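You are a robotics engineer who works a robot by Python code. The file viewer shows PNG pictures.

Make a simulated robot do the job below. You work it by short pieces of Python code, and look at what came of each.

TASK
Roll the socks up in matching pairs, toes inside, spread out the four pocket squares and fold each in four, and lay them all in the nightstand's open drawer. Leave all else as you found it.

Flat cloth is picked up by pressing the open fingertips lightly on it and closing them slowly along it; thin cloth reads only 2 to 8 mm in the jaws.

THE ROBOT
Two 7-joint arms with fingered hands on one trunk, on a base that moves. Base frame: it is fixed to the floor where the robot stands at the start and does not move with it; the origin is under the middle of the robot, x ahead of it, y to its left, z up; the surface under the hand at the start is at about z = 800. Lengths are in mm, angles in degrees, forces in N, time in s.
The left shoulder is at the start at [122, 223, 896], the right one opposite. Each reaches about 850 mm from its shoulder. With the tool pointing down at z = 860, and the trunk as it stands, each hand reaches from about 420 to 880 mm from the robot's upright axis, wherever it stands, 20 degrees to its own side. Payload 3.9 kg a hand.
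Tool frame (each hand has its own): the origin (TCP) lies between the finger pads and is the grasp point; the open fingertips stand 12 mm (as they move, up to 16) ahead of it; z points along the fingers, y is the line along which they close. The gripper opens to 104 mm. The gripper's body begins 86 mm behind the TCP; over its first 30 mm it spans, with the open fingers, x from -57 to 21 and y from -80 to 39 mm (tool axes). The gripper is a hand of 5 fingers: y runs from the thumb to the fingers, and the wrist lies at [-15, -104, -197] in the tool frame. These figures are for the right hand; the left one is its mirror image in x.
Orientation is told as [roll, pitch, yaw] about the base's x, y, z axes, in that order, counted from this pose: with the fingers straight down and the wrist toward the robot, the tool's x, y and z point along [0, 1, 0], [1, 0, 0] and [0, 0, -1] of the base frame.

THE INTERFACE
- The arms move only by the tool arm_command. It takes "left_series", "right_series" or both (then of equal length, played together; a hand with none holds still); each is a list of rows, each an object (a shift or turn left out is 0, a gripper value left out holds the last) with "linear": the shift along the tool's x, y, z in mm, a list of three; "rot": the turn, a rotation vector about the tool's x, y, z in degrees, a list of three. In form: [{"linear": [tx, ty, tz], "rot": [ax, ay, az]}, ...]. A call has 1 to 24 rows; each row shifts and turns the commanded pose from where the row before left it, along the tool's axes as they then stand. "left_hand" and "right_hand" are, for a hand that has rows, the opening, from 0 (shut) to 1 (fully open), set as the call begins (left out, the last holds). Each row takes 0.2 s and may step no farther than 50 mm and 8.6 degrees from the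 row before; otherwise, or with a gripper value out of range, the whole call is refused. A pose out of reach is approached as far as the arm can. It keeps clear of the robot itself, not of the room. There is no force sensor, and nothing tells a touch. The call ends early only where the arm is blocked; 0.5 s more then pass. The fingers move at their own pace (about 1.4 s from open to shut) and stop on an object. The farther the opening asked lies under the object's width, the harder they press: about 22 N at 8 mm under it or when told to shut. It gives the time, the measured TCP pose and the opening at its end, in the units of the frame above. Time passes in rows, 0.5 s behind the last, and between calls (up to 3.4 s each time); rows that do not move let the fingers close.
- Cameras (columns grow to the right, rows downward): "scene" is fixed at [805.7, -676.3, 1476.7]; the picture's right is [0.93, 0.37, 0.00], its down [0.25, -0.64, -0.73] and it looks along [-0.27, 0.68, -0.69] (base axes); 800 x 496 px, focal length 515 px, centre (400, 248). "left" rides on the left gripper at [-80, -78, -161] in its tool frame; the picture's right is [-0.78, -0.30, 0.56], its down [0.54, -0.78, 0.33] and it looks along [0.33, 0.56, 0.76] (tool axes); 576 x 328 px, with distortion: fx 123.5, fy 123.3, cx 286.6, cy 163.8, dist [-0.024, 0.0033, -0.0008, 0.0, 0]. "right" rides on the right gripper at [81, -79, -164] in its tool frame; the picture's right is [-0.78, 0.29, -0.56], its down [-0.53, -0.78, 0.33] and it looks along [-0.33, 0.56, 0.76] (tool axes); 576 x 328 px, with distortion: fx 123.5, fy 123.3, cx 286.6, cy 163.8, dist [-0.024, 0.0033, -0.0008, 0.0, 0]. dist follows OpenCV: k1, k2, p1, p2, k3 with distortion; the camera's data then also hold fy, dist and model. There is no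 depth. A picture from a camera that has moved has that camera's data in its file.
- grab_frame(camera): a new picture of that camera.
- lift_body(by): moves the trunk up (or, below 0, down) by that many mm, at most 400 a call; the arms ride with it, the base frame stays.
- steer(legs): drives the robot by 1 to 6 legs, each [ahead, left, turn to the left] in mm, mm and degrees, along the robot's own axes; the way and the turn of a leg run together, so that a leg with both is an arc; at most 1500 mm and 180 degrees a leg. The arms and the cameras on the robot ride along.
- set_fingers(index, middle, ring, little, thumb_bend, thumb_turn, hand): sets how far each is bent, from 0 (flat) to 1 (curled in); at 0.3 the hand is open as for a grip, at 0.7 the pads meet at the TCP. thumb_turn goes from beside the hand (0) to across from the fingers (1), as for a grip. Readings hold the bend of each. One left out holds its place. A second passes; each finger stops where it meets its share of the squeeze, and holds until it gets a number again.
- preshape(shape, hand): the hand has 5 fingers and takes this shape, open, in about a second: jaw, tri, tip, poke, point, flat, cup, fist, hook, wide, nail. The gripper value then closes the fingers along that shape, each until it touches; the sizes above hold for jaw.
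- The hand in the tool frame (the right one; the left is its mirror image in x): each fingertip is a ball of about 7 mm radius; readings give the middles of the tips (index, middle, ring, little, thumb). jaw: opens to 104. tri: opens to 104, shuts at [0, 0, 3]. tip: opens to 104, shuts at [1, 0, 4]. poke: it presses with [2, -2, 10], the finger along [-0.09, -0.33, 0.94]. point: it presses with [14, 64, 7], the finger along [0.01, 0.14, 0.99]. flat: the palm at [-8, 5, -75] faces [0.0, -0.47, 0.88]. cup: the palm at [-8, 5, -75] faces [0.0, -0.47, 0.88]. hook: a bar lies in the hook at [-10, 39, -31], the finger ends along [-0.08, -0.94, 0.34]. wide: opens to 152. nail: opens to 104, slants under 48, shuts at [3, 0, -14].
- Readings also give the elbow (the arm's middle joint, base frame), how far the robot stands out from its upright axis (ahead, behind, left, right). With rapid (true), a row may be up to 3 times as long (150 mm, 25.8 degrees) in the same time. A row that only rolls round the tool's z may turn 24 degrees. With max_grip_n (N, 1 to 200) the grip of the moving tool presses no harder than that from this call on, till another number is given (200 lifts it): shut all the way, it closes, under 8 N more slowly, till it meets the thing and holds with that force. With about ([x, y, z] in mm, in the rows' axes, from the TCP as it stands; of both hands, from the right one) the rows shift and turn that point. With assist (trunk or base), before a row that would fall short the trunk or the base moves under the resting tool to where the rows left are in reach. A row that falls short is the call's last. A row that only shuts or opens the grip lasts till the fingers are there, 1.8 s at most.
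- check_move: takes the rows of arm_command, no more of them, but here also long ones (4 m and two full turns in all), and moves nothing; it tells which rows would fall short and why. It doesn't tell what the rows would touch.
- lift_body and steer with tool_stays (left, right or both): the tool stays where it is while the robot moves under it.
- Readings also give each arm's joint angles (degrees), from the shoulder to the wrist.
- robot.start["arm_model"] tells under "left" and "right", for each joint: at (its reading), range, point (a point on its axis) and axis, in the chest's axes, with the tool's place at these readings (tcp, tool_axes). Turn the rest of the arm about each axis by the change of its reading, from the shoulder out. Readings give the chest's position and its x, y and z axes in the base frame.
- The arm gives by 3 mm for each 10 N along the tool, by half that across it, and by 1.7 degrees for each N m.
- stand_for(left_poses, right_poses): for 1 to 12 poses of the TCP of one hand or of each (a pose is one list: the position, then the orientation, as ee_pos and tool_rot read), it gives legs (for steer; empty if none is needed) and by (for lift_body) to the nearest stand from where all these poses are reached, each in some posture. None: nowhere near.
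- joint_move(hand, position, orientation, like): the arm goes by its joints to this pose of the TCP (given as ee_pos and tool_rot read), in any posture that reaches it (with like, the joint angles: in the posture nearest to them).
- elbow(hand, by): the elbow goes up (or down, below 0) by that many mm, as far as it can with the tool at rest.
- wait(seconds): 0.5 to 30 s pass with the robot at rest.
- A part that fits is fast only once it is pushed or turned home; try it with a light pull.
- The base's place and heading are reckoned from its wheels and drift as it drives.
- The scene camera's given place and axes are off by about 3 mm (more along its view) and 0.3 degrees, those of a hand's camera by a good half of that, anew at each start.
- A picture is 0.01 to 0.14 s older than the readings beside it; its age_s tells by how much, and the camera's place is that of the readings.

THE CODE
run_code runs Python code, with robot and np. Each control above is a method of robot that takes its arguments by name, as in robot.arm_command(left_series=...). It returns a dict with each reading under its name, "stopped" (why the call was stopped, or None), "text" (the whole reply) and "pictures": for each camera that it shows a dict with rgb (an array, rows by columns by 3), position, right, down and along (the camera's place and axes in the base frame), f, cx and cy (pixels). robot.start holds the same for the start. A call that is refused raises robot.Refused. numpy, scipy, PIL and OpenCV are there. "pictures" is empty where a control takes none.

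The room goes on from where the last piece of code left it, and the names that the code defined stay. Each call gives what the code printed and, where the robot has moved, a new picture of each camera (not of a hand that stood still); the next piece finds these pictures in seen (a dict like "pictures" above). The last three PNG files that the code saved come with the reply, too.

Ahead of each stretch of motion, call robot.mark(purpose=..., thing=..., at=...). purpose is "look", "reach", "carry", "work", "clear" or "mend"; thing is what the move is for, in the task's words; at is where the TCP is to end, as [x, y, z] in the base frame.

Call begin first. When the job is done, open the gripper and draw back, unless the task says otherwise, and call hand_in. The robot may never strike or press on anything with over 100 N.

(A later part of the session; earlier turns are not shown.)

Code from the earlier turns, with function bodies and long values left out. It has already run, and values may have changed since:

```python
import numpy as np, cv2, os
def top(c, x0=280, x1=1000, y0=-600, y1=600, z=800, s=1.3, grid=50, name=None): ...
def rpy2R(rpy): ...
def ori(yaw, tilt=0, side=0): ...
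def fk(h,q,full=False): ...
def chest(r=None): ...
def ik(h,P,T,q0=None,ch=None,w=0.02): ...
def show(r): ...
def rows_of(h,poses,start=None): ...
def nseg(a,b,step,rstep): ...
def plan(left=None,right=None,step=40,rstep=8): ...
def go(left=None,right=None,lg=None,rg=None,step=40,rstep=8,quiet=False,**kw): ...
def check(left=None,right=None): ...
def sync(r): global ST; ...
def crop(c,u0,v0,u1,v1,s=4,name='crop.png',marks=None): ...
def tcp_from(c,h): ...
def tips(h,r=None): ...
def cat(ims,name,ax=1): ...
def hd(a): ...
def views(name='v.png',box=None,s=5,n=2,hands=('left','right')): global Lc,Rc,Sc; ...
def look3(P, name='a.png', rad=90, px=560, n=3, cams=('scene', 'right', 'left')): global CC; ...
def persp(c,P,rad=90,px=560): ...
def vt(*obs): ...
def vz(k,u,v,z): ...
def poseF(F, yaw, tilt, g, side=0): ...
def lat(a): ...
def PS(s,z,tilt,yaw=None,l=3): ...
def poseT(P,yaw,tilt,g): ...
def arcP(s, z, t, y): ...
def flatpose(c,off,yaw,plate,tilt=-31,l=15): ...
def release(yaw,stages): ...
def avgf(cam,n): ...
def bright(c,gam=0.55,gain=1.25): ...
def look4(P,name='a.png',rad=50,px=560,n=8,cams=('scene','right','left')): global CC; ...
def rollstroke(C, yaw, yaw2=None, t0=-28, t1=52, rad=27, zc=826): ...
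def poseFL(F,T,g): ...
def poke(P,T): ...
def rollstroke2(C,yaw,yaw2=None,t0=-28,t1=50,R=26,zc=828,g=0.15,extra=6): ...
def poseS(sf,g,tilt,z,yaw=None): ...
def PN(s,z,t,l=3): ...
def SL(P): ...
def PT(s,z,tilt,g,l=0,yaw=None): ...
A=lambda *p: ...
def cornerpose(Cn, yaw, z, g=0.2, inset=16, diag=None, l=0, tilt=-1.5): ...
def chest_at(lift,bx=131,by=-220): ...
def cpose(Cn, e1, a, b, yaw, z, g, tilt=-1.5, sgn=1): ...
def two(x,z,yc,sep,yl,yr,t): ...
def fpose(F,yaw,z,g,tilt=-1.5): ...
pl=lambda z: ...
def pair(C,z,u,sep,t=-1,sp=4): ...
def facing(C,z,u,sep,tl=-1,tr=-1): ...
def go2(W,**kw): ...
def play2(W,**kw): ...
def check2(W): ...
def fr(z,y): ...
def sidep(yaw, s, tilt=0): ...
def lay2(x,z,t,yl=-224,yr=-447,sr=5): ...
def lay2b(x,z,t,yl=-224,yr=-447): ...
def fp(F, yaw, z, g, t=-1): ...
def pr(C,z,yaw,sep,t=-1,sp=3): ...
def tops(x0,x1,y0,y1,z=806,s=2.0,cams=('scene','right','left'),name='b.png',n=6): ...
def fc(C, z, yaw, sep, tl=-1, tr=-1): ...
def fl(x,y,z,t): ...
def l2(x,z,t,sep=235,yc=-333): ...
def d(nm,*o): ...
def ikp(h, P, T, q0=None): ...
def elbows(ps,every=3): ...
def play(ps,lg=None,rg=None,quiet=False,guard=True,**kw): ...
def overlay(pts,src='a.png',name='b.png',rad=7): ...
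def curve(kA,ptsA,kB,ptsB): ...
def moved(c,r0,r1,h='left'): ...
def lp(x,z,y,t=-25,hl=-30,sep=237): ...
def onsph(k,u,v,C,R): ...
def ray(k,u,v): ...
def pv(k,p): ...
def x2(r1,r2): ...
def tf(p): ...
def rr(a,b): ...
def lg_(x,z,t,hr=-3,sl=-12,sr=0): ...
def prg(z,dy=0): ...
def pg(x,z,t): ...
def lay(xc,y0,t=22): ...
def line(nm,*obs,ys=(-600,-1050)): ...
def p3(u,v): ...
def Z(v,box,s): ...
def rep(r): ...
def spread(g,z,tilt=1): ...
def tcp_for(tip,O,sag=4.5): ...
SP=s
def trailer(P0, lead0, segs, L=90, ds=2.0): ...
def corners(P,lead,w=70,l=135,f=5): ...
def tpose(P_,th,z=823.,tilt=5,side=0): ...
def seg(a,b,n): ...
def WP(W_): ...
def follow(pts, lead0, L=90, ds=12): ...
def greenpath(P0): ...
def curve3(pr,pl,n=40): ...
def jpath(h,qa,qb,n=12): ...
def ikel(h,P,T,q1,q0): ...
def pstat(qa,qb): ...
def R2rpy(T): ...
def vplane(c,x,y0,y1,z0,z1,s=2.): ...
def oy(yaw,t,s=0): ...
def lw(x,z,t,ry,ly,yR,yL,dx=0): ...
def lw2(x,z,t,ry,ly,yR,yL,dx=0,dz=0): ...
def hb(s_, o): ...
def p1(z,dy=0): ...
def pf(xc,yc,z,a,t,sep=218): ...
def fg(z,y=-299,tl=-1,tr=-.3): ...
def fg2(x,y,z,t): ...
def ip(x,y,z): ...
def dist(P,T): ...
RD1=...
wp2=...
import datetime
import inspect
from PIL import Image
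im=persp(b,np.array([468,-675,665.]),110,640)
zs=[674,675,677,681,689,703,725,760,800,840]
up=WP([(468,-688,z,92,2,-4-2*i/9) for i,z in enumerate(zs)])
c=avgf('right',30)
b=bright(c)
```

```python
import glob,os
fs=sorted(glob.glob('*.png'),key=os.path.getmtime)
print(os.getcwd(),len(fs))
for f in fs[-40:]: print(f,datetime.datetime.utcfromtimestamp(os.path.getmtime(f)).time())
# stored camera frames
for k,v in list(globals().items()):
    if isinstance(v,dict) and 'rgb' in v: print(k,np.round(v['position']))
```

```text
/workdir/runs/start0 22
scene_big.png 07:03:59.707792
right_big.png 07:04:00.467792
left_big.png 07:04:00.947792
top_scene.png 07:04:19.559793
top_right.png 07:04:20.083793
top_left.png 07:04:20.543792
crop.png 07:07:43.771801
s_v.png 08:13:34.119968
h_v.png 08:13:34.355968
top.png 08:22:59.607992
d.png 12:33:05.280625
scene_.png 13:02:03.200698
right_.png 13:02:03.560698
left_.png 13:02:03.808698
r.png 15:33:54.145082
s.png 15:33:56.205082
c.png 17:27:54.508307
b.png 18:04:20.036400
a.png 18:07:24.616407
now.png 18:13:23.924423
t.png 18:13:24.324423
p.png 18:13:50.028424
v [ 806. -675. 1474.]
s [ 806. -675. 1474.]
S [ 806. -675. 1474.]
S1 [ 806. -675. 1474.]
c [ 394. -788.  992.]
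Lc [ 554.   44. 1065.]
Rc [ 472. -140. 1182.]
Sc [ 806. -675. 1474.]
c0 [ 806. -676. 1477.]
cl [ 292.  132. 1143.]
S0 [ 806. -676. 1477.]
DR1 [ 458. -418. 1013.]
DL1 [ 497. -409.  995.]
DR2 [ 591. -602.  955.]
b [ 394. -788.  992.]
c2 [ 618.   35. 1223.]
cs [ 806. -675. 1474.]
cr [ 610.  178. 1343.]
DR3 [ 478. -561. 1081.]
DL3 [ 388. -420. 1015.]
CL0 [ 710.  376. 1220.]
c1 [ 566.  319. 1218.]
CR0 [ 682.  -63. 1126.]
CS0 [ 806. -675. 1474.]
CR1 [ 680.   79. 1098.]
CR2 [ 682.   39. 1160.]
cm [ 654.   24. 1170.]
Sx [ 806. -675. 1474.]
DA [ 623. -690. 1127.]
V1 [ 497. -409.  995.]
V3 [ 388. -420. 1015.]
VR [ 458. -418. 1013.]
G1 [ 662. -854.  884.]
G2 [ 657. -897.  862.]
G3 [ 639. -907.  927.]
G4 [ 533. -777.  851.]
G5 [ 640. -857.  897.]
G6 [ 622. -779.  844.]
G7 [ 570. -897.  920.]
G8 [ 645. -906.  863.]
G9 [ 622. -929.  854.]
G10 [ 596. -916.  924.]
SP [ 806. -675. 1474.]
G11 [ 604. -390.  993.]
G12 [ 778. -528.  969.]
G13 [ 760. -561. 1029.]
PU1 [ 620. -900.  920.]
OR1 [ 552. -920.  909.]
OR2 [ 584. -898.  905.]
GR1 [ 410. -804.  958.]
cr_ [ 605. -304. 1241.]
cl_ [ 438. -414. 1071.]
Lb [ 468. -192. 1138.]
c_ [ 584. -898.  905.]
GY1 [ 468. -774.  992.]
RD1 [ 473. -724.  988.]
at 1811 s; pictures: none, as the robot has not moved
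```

View /workdir/runs/start0/b.png

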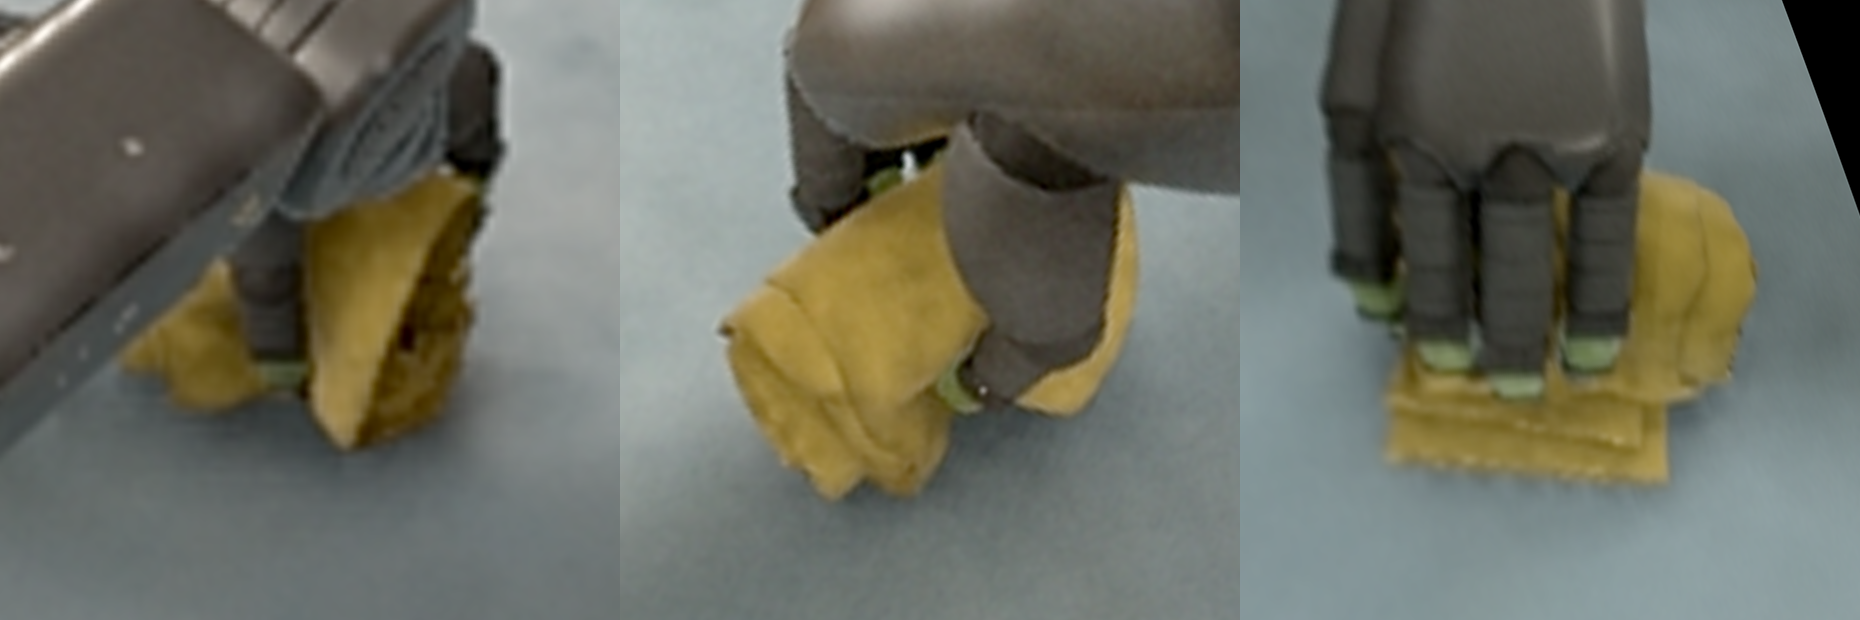

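View /workdir/runs/start0/top_scene.png

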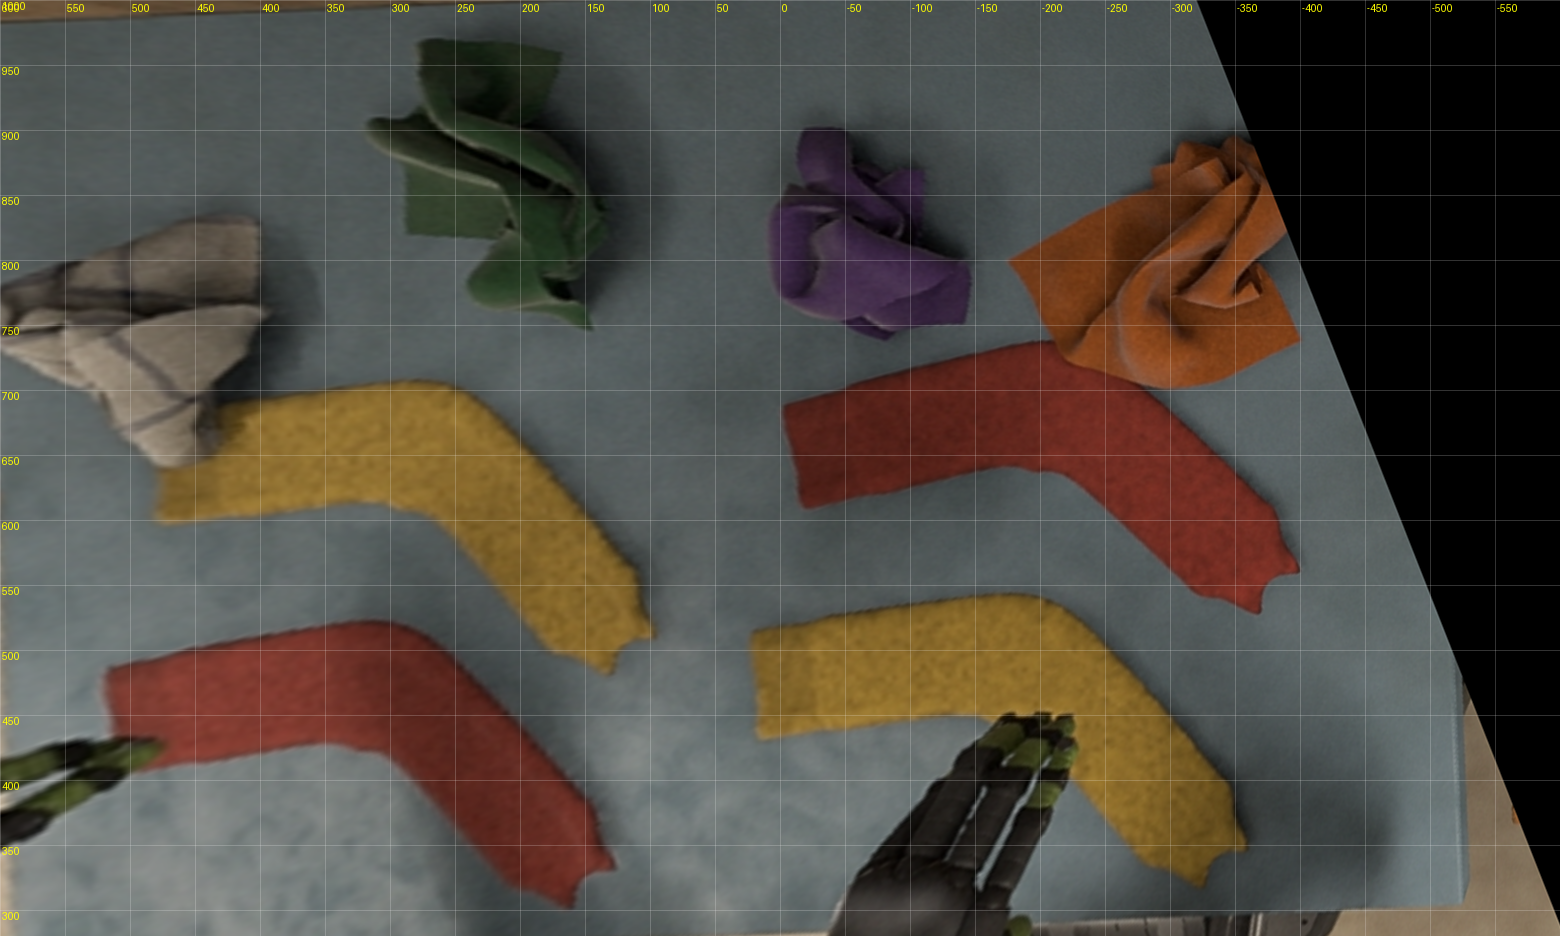

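```python
for nm in ['SP','Sx','CS0','S0','cs']:
    cc=globals()[nm]
    Image.fromarray(np.clip(cc['rgb'],0,255).astype(np.uint8)).save('old_%s.png'%nm)
top(bright(SP),380,1000,-400,600,z=810,s=1.2,grid=20,name='o1.png')
top(bright(RD1),380,760,-900,-540,z=660,s=2,grid=20,name='o2.png')
```

```text
at 1811 s; pictures: old_cs.png, o1.png, o2.png
```

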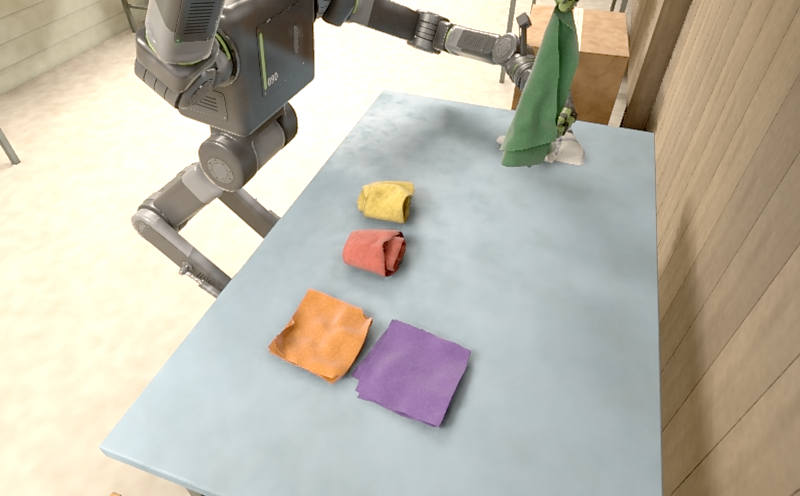

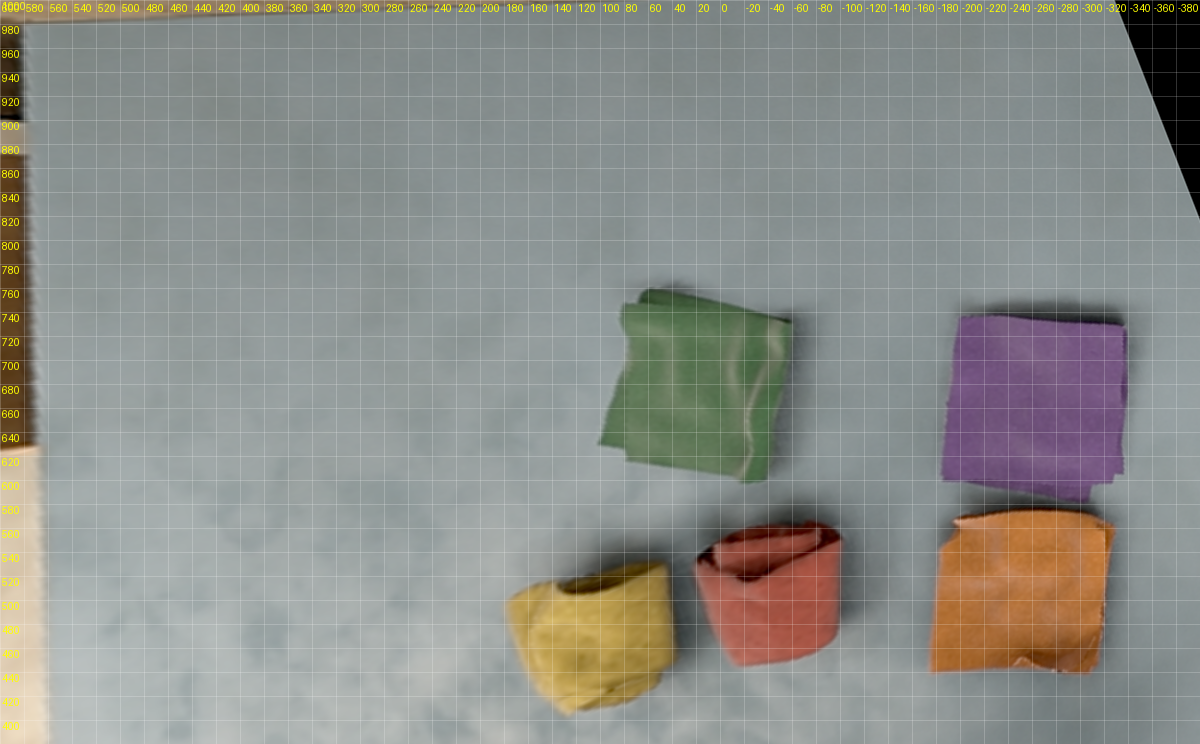

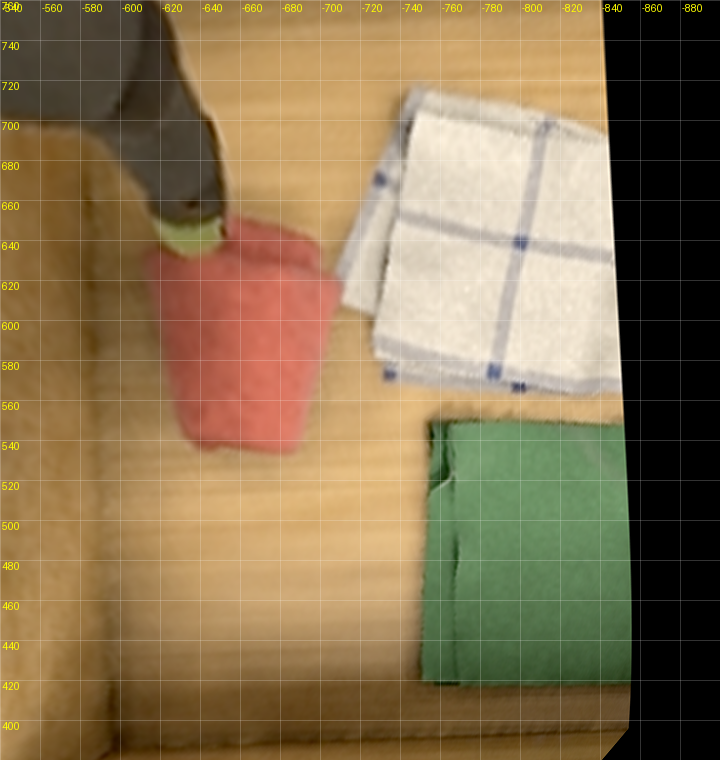

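```python
for end in [(480,-850,940,85,2,-8),(480,-820,940,85,2,-4),(500,-860,950,75,0,-4)]:
    wp3=WP([(470,-710,885,91,2,-6),end])
    r=check(right=wp3)
    print(end, r['text'][:300] if isinstance(r,dict) else r)
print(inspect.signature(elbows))
```

```text
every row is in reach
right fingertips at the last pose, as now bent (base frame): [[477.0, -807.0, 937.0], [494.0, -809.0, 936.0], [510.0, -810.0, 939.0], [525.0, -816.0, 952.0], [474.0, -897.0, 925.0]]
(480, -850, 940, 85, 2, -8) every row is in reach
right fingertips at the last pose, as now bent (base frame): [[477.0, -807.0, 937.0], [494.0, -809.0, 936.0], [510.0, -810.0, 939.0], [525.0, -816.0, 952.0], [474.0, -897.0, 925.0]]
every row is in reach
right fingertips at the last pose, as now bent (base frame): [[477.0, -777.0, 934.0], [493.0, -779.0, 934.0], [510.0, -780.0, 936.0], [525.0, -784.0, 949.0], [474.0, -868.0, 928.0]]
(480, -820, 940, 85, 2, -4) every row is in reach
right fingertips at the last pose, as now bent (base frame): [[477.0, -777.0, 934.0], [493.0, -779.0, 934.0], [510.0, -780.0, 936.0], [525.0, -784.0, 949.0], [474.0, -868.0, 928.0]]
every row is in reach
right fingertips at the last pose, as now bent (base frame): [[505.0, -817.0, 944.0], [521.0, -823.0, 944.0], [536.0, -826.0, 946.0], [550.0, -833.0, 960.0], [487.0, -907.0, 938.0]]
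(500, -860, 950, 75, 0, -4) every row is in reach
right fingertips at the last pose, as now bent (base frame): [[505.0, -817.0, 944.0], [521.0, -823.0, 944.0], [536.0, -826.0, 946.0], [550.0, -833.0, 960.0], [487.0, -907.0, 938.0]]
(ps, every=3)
at 1811 s; pictures: scene
```

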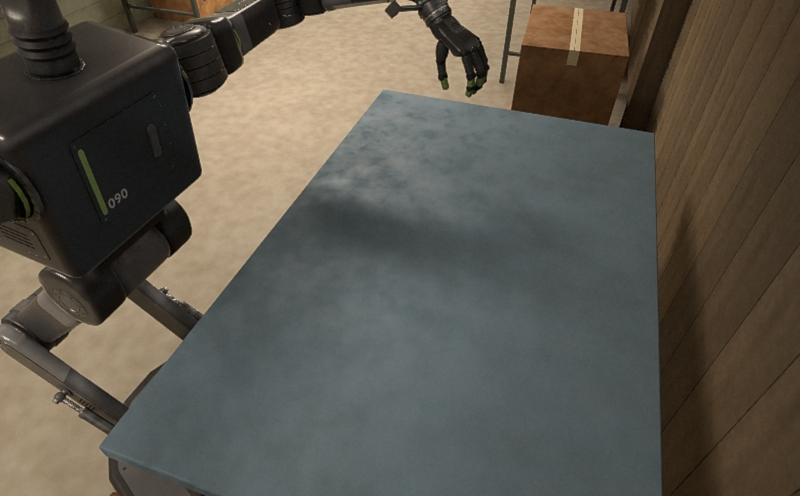

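```python
def predview(pose,pts):
    P,Rm=pose
    cp=P+Rm@np.array([81,-79,-164.])
    ax=[Rm@np.array(v) for v in ([-0.78,0.29,-0.56],[-0.53,-0.78,0.33],[-0.33,0.56,0.76])]
    out=[]
    for p in pts:
        d=np.array(p,float)-cp
        x,y,z=[d@a for a in ax]
        x/=z;y/=z;r2=x*x+y*y;k=1-0.024*r2+0.0033*r2*r2
        out.append((int(286.6+123.5*x*k),int(163.8+123.3*y*k)))
    return np.round(cp),out
pts=[(410,-1030,650),(750,-1040,650),(410,-640,660),(600,-660,670),(650,-800,650)]
for end in [(480,-850,940,85,2,-8),(480,-820,940,85,2,-4),(500,-860,950,75,0,-4),(480,-820,940,80,0,-14),(490,-790,950,65,0,-10),(490,-770,950,55,0,-10)]:
    print(end,predview(WP([end])[0],pts))
```

```text
(480, -850, 940, 85, 2, -8) (array([ 396., -944., 1094.]), [(169, 291), (294, 303), (238, 156), (278, 178), (280, 215)])
(480, -820, 940, 85, 2, -4) (array([ 397., -903., 1101.]), [(167, 295), (291, 307), (239, 156), (280, 180), (280, 218)])
(500, -860, 950, 75, 0, -4) (array([ 398., -926., 1108.]), [(176, 277), (291, 270), (224, 145), (268, 164), (273, 198)])
(480, -820, 940, 80, 0, -14) (array([ 380., -920., 1080.]), [(144, 348), (296, 321), (223, 167), (268, 187), (273, 226)])
(490, -790, 950, 65, 0, -10) (array([ 372., -852., 1098.]), [(177, 353), (303, 288), (206, 171), (260, 181), (271, 217)])
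(490, -770, 950, 55, 0, -10) (array([ 363., -811., 1098.]), [(203, 360), (309, 273), (197, 180), (255, 181), (271, 215)])
at 1811 s; pictures: none, as the robot has not moved
```

```python
robot.mark(purpose='clear',thing='nightstand drawer',at=[480,-820,940])
wp3=WP([(470,-710,885,91,2,-6),(480,-820,940,85,2,-4)])
r=go(right=wp3,step=35,rstep=6,rg=1.0)
c=avgf('right',30)
FIN=c
b=bright(c)
Image.fromarray(np.clip(b['rgb'],0,255).astype(np.uint8)).resize((1152,656)).save('now.png')
top(b,360,790,-1080,-540,z=655,s=2,grid=20,name='t.png')
```

```text
t 1813.0 stopped None
left [547.8, 329.8, 960.8] [0.3, -7.9, -22.1] w 51.2 err [-2.2 -0.2  0.8] bend [0.5, 0.5, 0.5, 0.5, 0.5, 1.0] q [106, 99, -91, 86, 114, -62, -39]
right [478.8, -822.6, 934.1] [2.3, -4.6, 84.7] w 98.3 err [-1.2 -2.6 -5.9] bend [0.31, 0.3, 0.3, 0.33, 0.33, 0.97] q [82, 81, -66, 55, 123, -111, -102]
at 1813 s; pictures: scene, right, now.png, t.png
```

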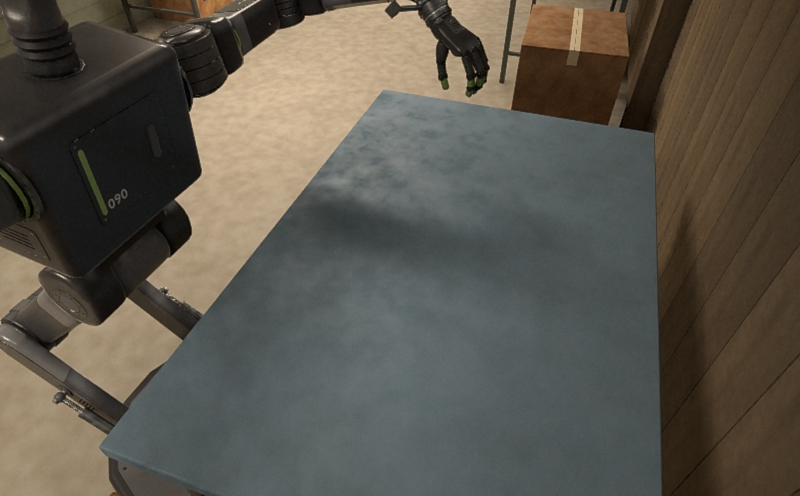

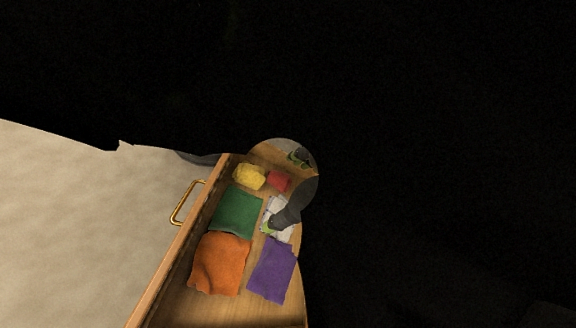

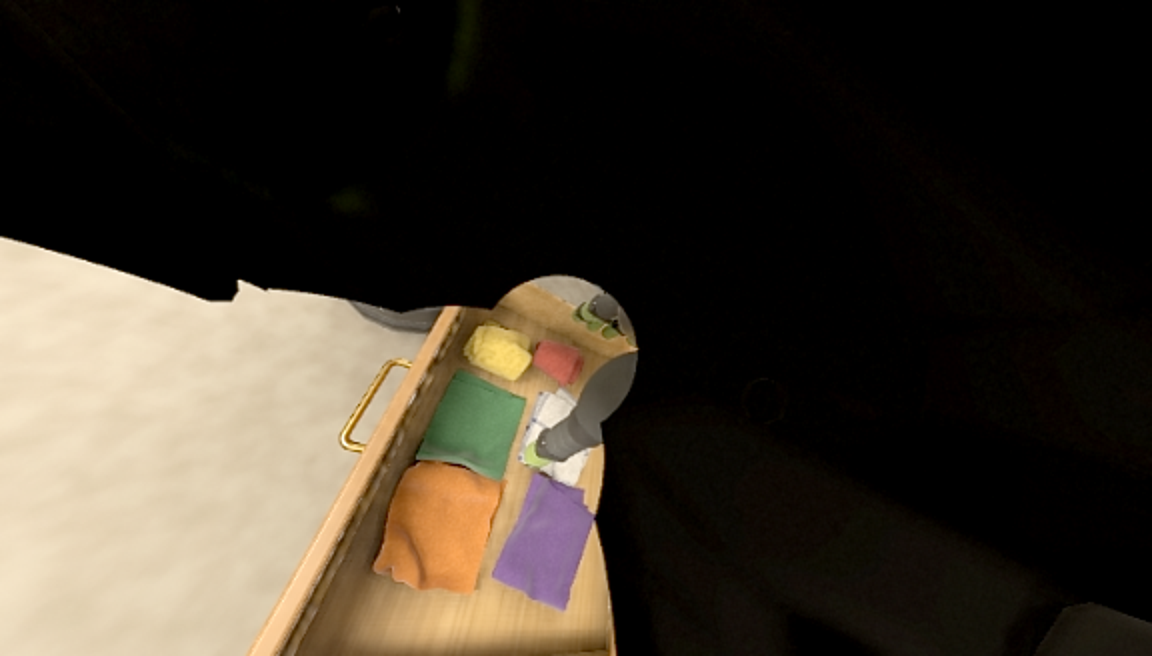

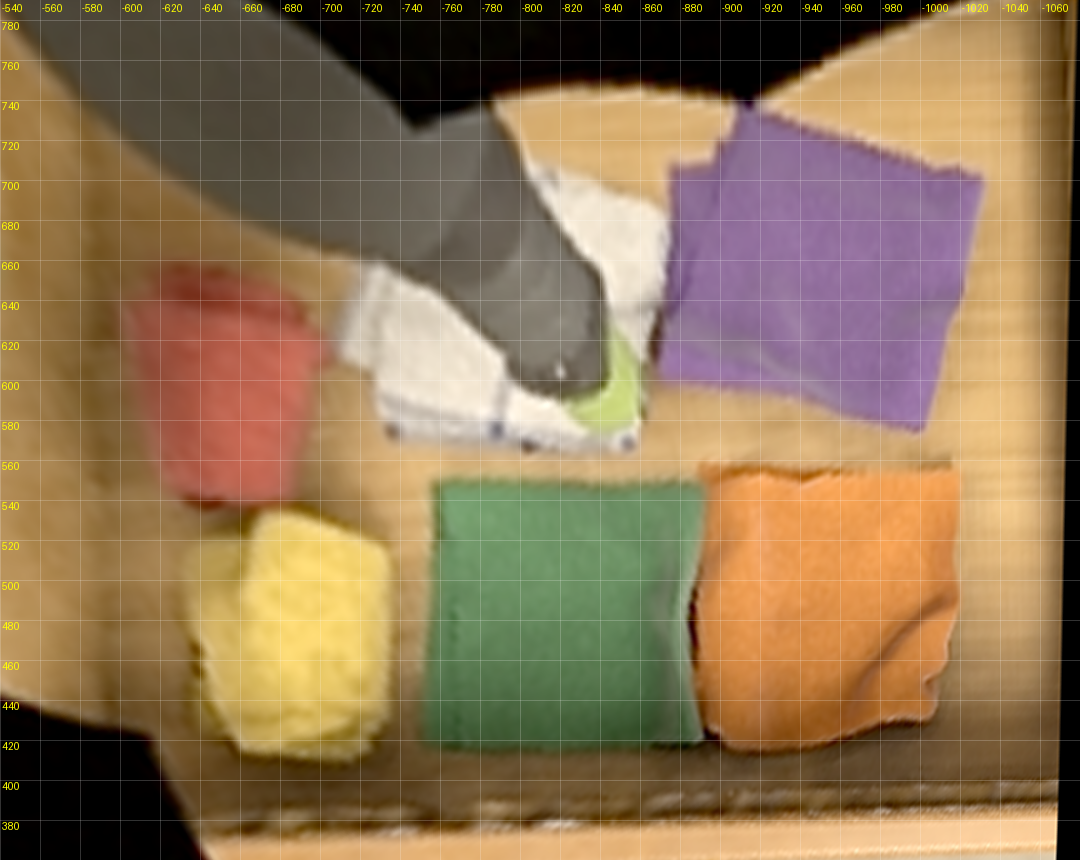

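```python
b=bright(FIN)
i1=persp(b,np.array([530,-670,665.]),150,760)
i2=persp(b,np.array([570,-930,655.]),220,760)
W_=Image.new('RGB',(1520,760));W_.paste(i1,(0,0));W_.paste(i2,(760,0));W_.save('p.png')
print(r['text'][:1500])
```

```text
t: 1813.0
left_ee_pos: [547.8, 329.8, 960.8]
left_tool_rot: [0.3, -7.9, -22.1]
left_grip_width: 51.2
left_shape: jaw
left_bend: [0.5, 0.5, 0.5, 0.5, 0.5, 1.0]
left_fingertips: [[-5.2, 32.4, 4.0], [10.6, 32.5, 3.9], [27.2, 33.1, -0.2], [42.8, 36.3, -12.4], [-0.5, -33.6, 3.4]]
left_joint angles: [106.4, 98.9, -91.0, 85.9, 114.4, -62.3, -39.3]
left_elbow: [145.0, 308.0, 1095.0]
right_ee_pos: [478.8, -822.6, 934.1]
right_tool_rot: [2.3, -4.6, 84.7]
right_grip_width: 98.3
right_shape: jaw
right_bend: [0.31, 0.3, 0.3, 0.33, 0.33, 0.97]
right_fingertips: [[6.1, 58.2, 2.9], [-11.0, 58.6, 3.2], [-27.9, 59.8, 1.2], [-41.8, 53.6, -18.0], [-0.5, -58.0, 1.8]]
right_joint angles: [81.7, 80.9, -66.5, 54.6, 122.9, -111.3, -101.7]
right_elbow: [234.0, -787.0, 1092.0]
right joints allow a turn about the tool's z of: [190.0, -10.0]
trunk travel left (down, up): [-221.0, 170.0]
robot x, y, heading: [123.5, -242.6, -0.8]
stands out: [480.0, 410.0, 690.0, 760.0]
chest position: [129.3, -242.0, 1104.7]
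chest axes: [[0.9944, -0.0101, -0.105], [0.0101, 0.9999, 0.0], [0.105, -0.0011, 0.9945]]
at 1813 s; pictures: p.png
```

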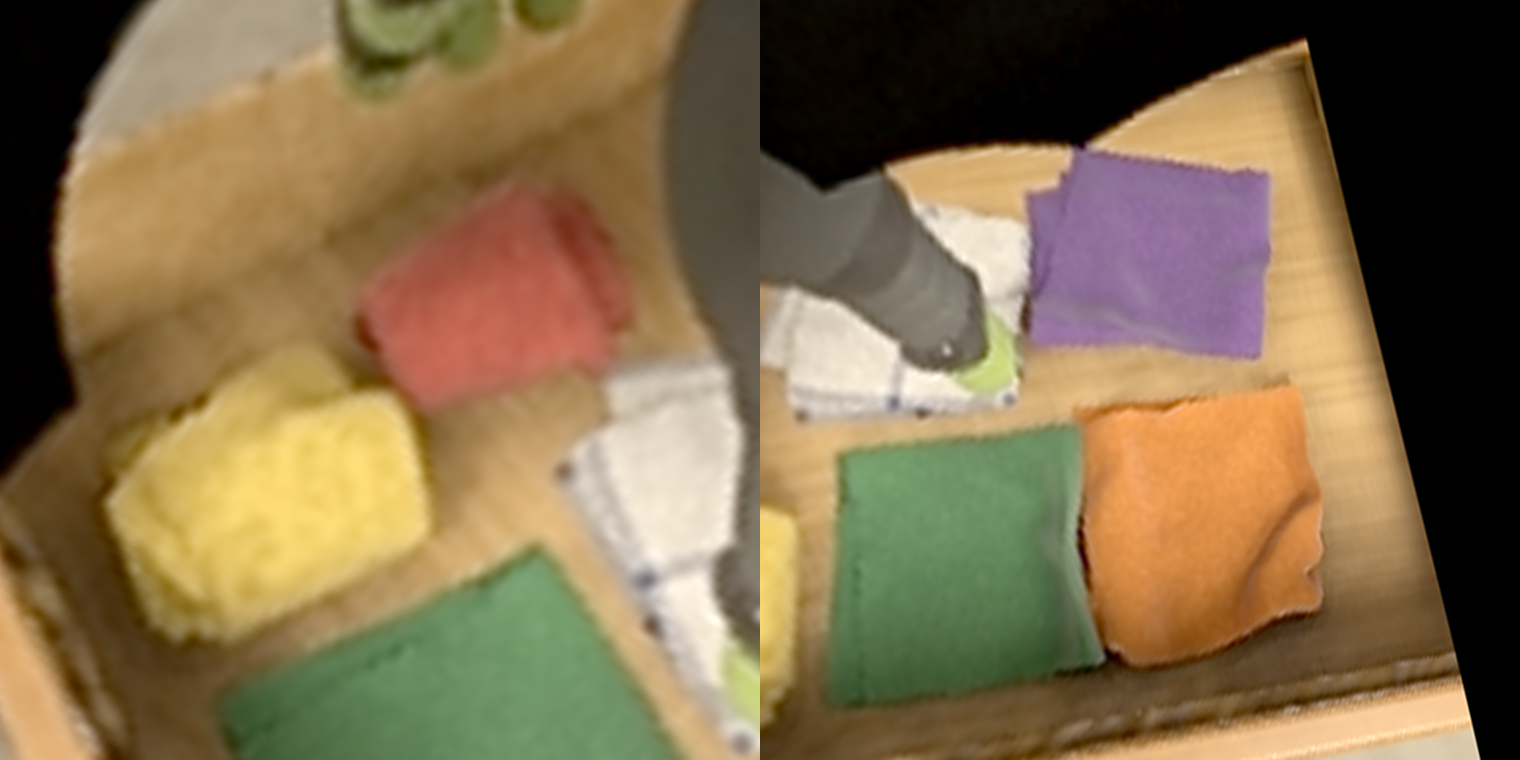

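```python
wp4=WP([(465,-690,965,15,0,-4)])
r=check(right=wp4)
print(r['text'][:200])
print(predview(wp4[0],pts))
if 'every row' in r['text']:
    robot.mark(purpose='clear',thing='nightstand drawer',at=[465,-690,965])
    r=go(right=wp4,step=30,rstep=8)
    c=avgf('right',30)
    FIN2=c
    b=bright(c)
    Image.fromarray(np.clip(b['rgb'],0,255).astype(np.uint8)).resize((1152,656)).save('now.png')
    top(b,360,790,-1080,-540,z=655,s=2,grid=20,name='t.png')
    persp(b,np.array([530,-670,665.]),150,760).save('p.png')
```

```text
every row is in reach
right fingertips at the last pose, as now bent (base frame): [[518.0, -672.0, 961.0], [524.0, -688.0, 960.0], [529.0, -704.0, 963.0], [525.0, -720.0, 982.0], [407.0, -708.0, 954.0]]
every row is in reach
right fingertips at the last pose, as now bent (base frame): [[518.0, -672.0, 961.0], [524.0, -688.0, 960.0], [529.0, -704.0, 963.0], [525.0, -720.0, 982.0], [407.0, -708.0, 954.
(array([ 357., -635., 1123.]), [(292, 281), (319, 206), (207, 213), (252, 175), (279, 190)])
t 1815.7 stopped None
left [547.0, 330.3, 960.8] [0.3, -8.0, -22.1] w 51.2 err [-3.   0.3  0.8] bend [0.5, 0.5, 0.5, 0.5, 0.5, 1.0] q [106, 99, -91, 86, 114, -62, -39]
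right [463.7, -692.0, 960.8] [0.5, -3.9, 14.9] w 98.3 err [-1.3 -2.  -4.2] bend [0.31, 0.3, 0.3, 0.33, 0.33, 0.97] q [69, 116, -63, 123, 107, -45, -8]
at 1816 s; pictures: scene, right, now.png, t.png, p.png
```

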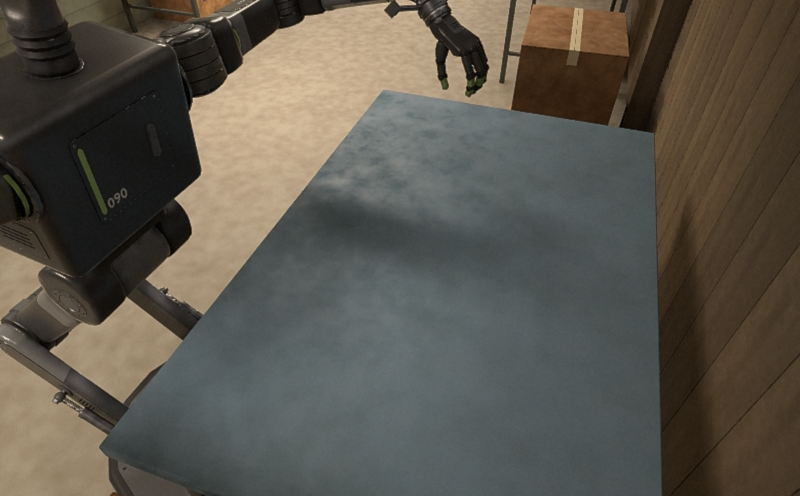

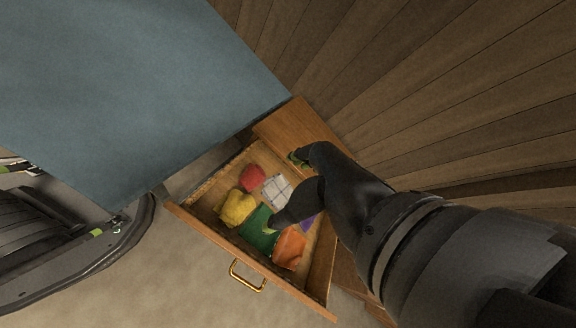

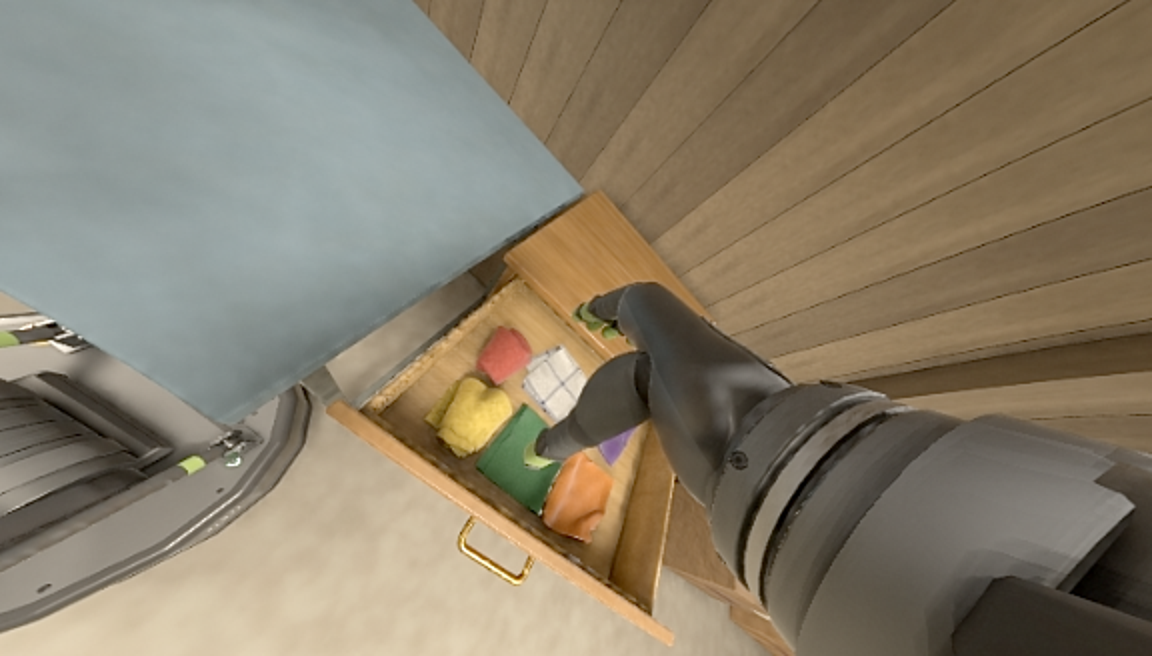

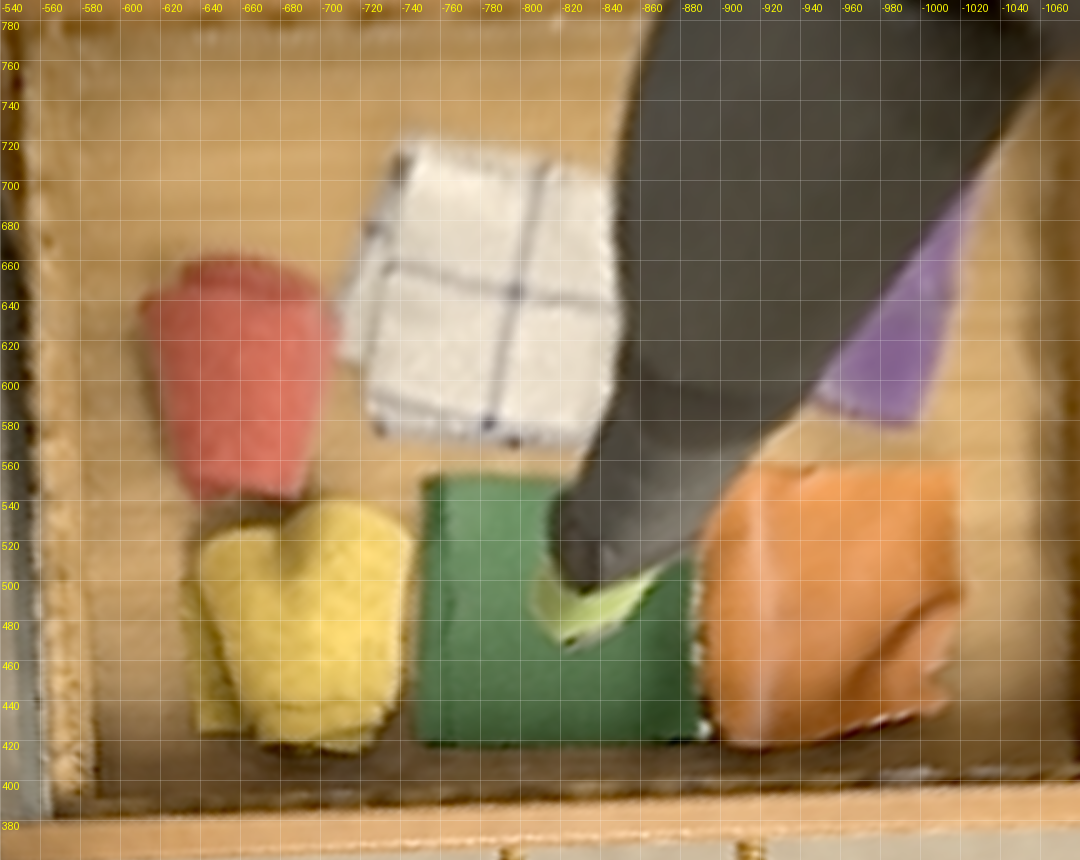

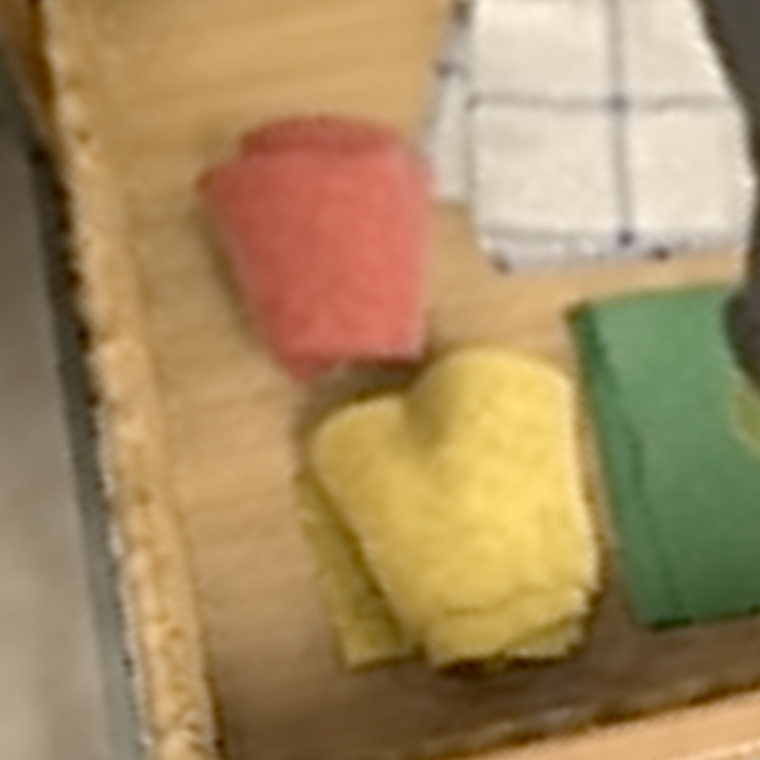

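Request:
hand_in()

```text
Handed in.
```

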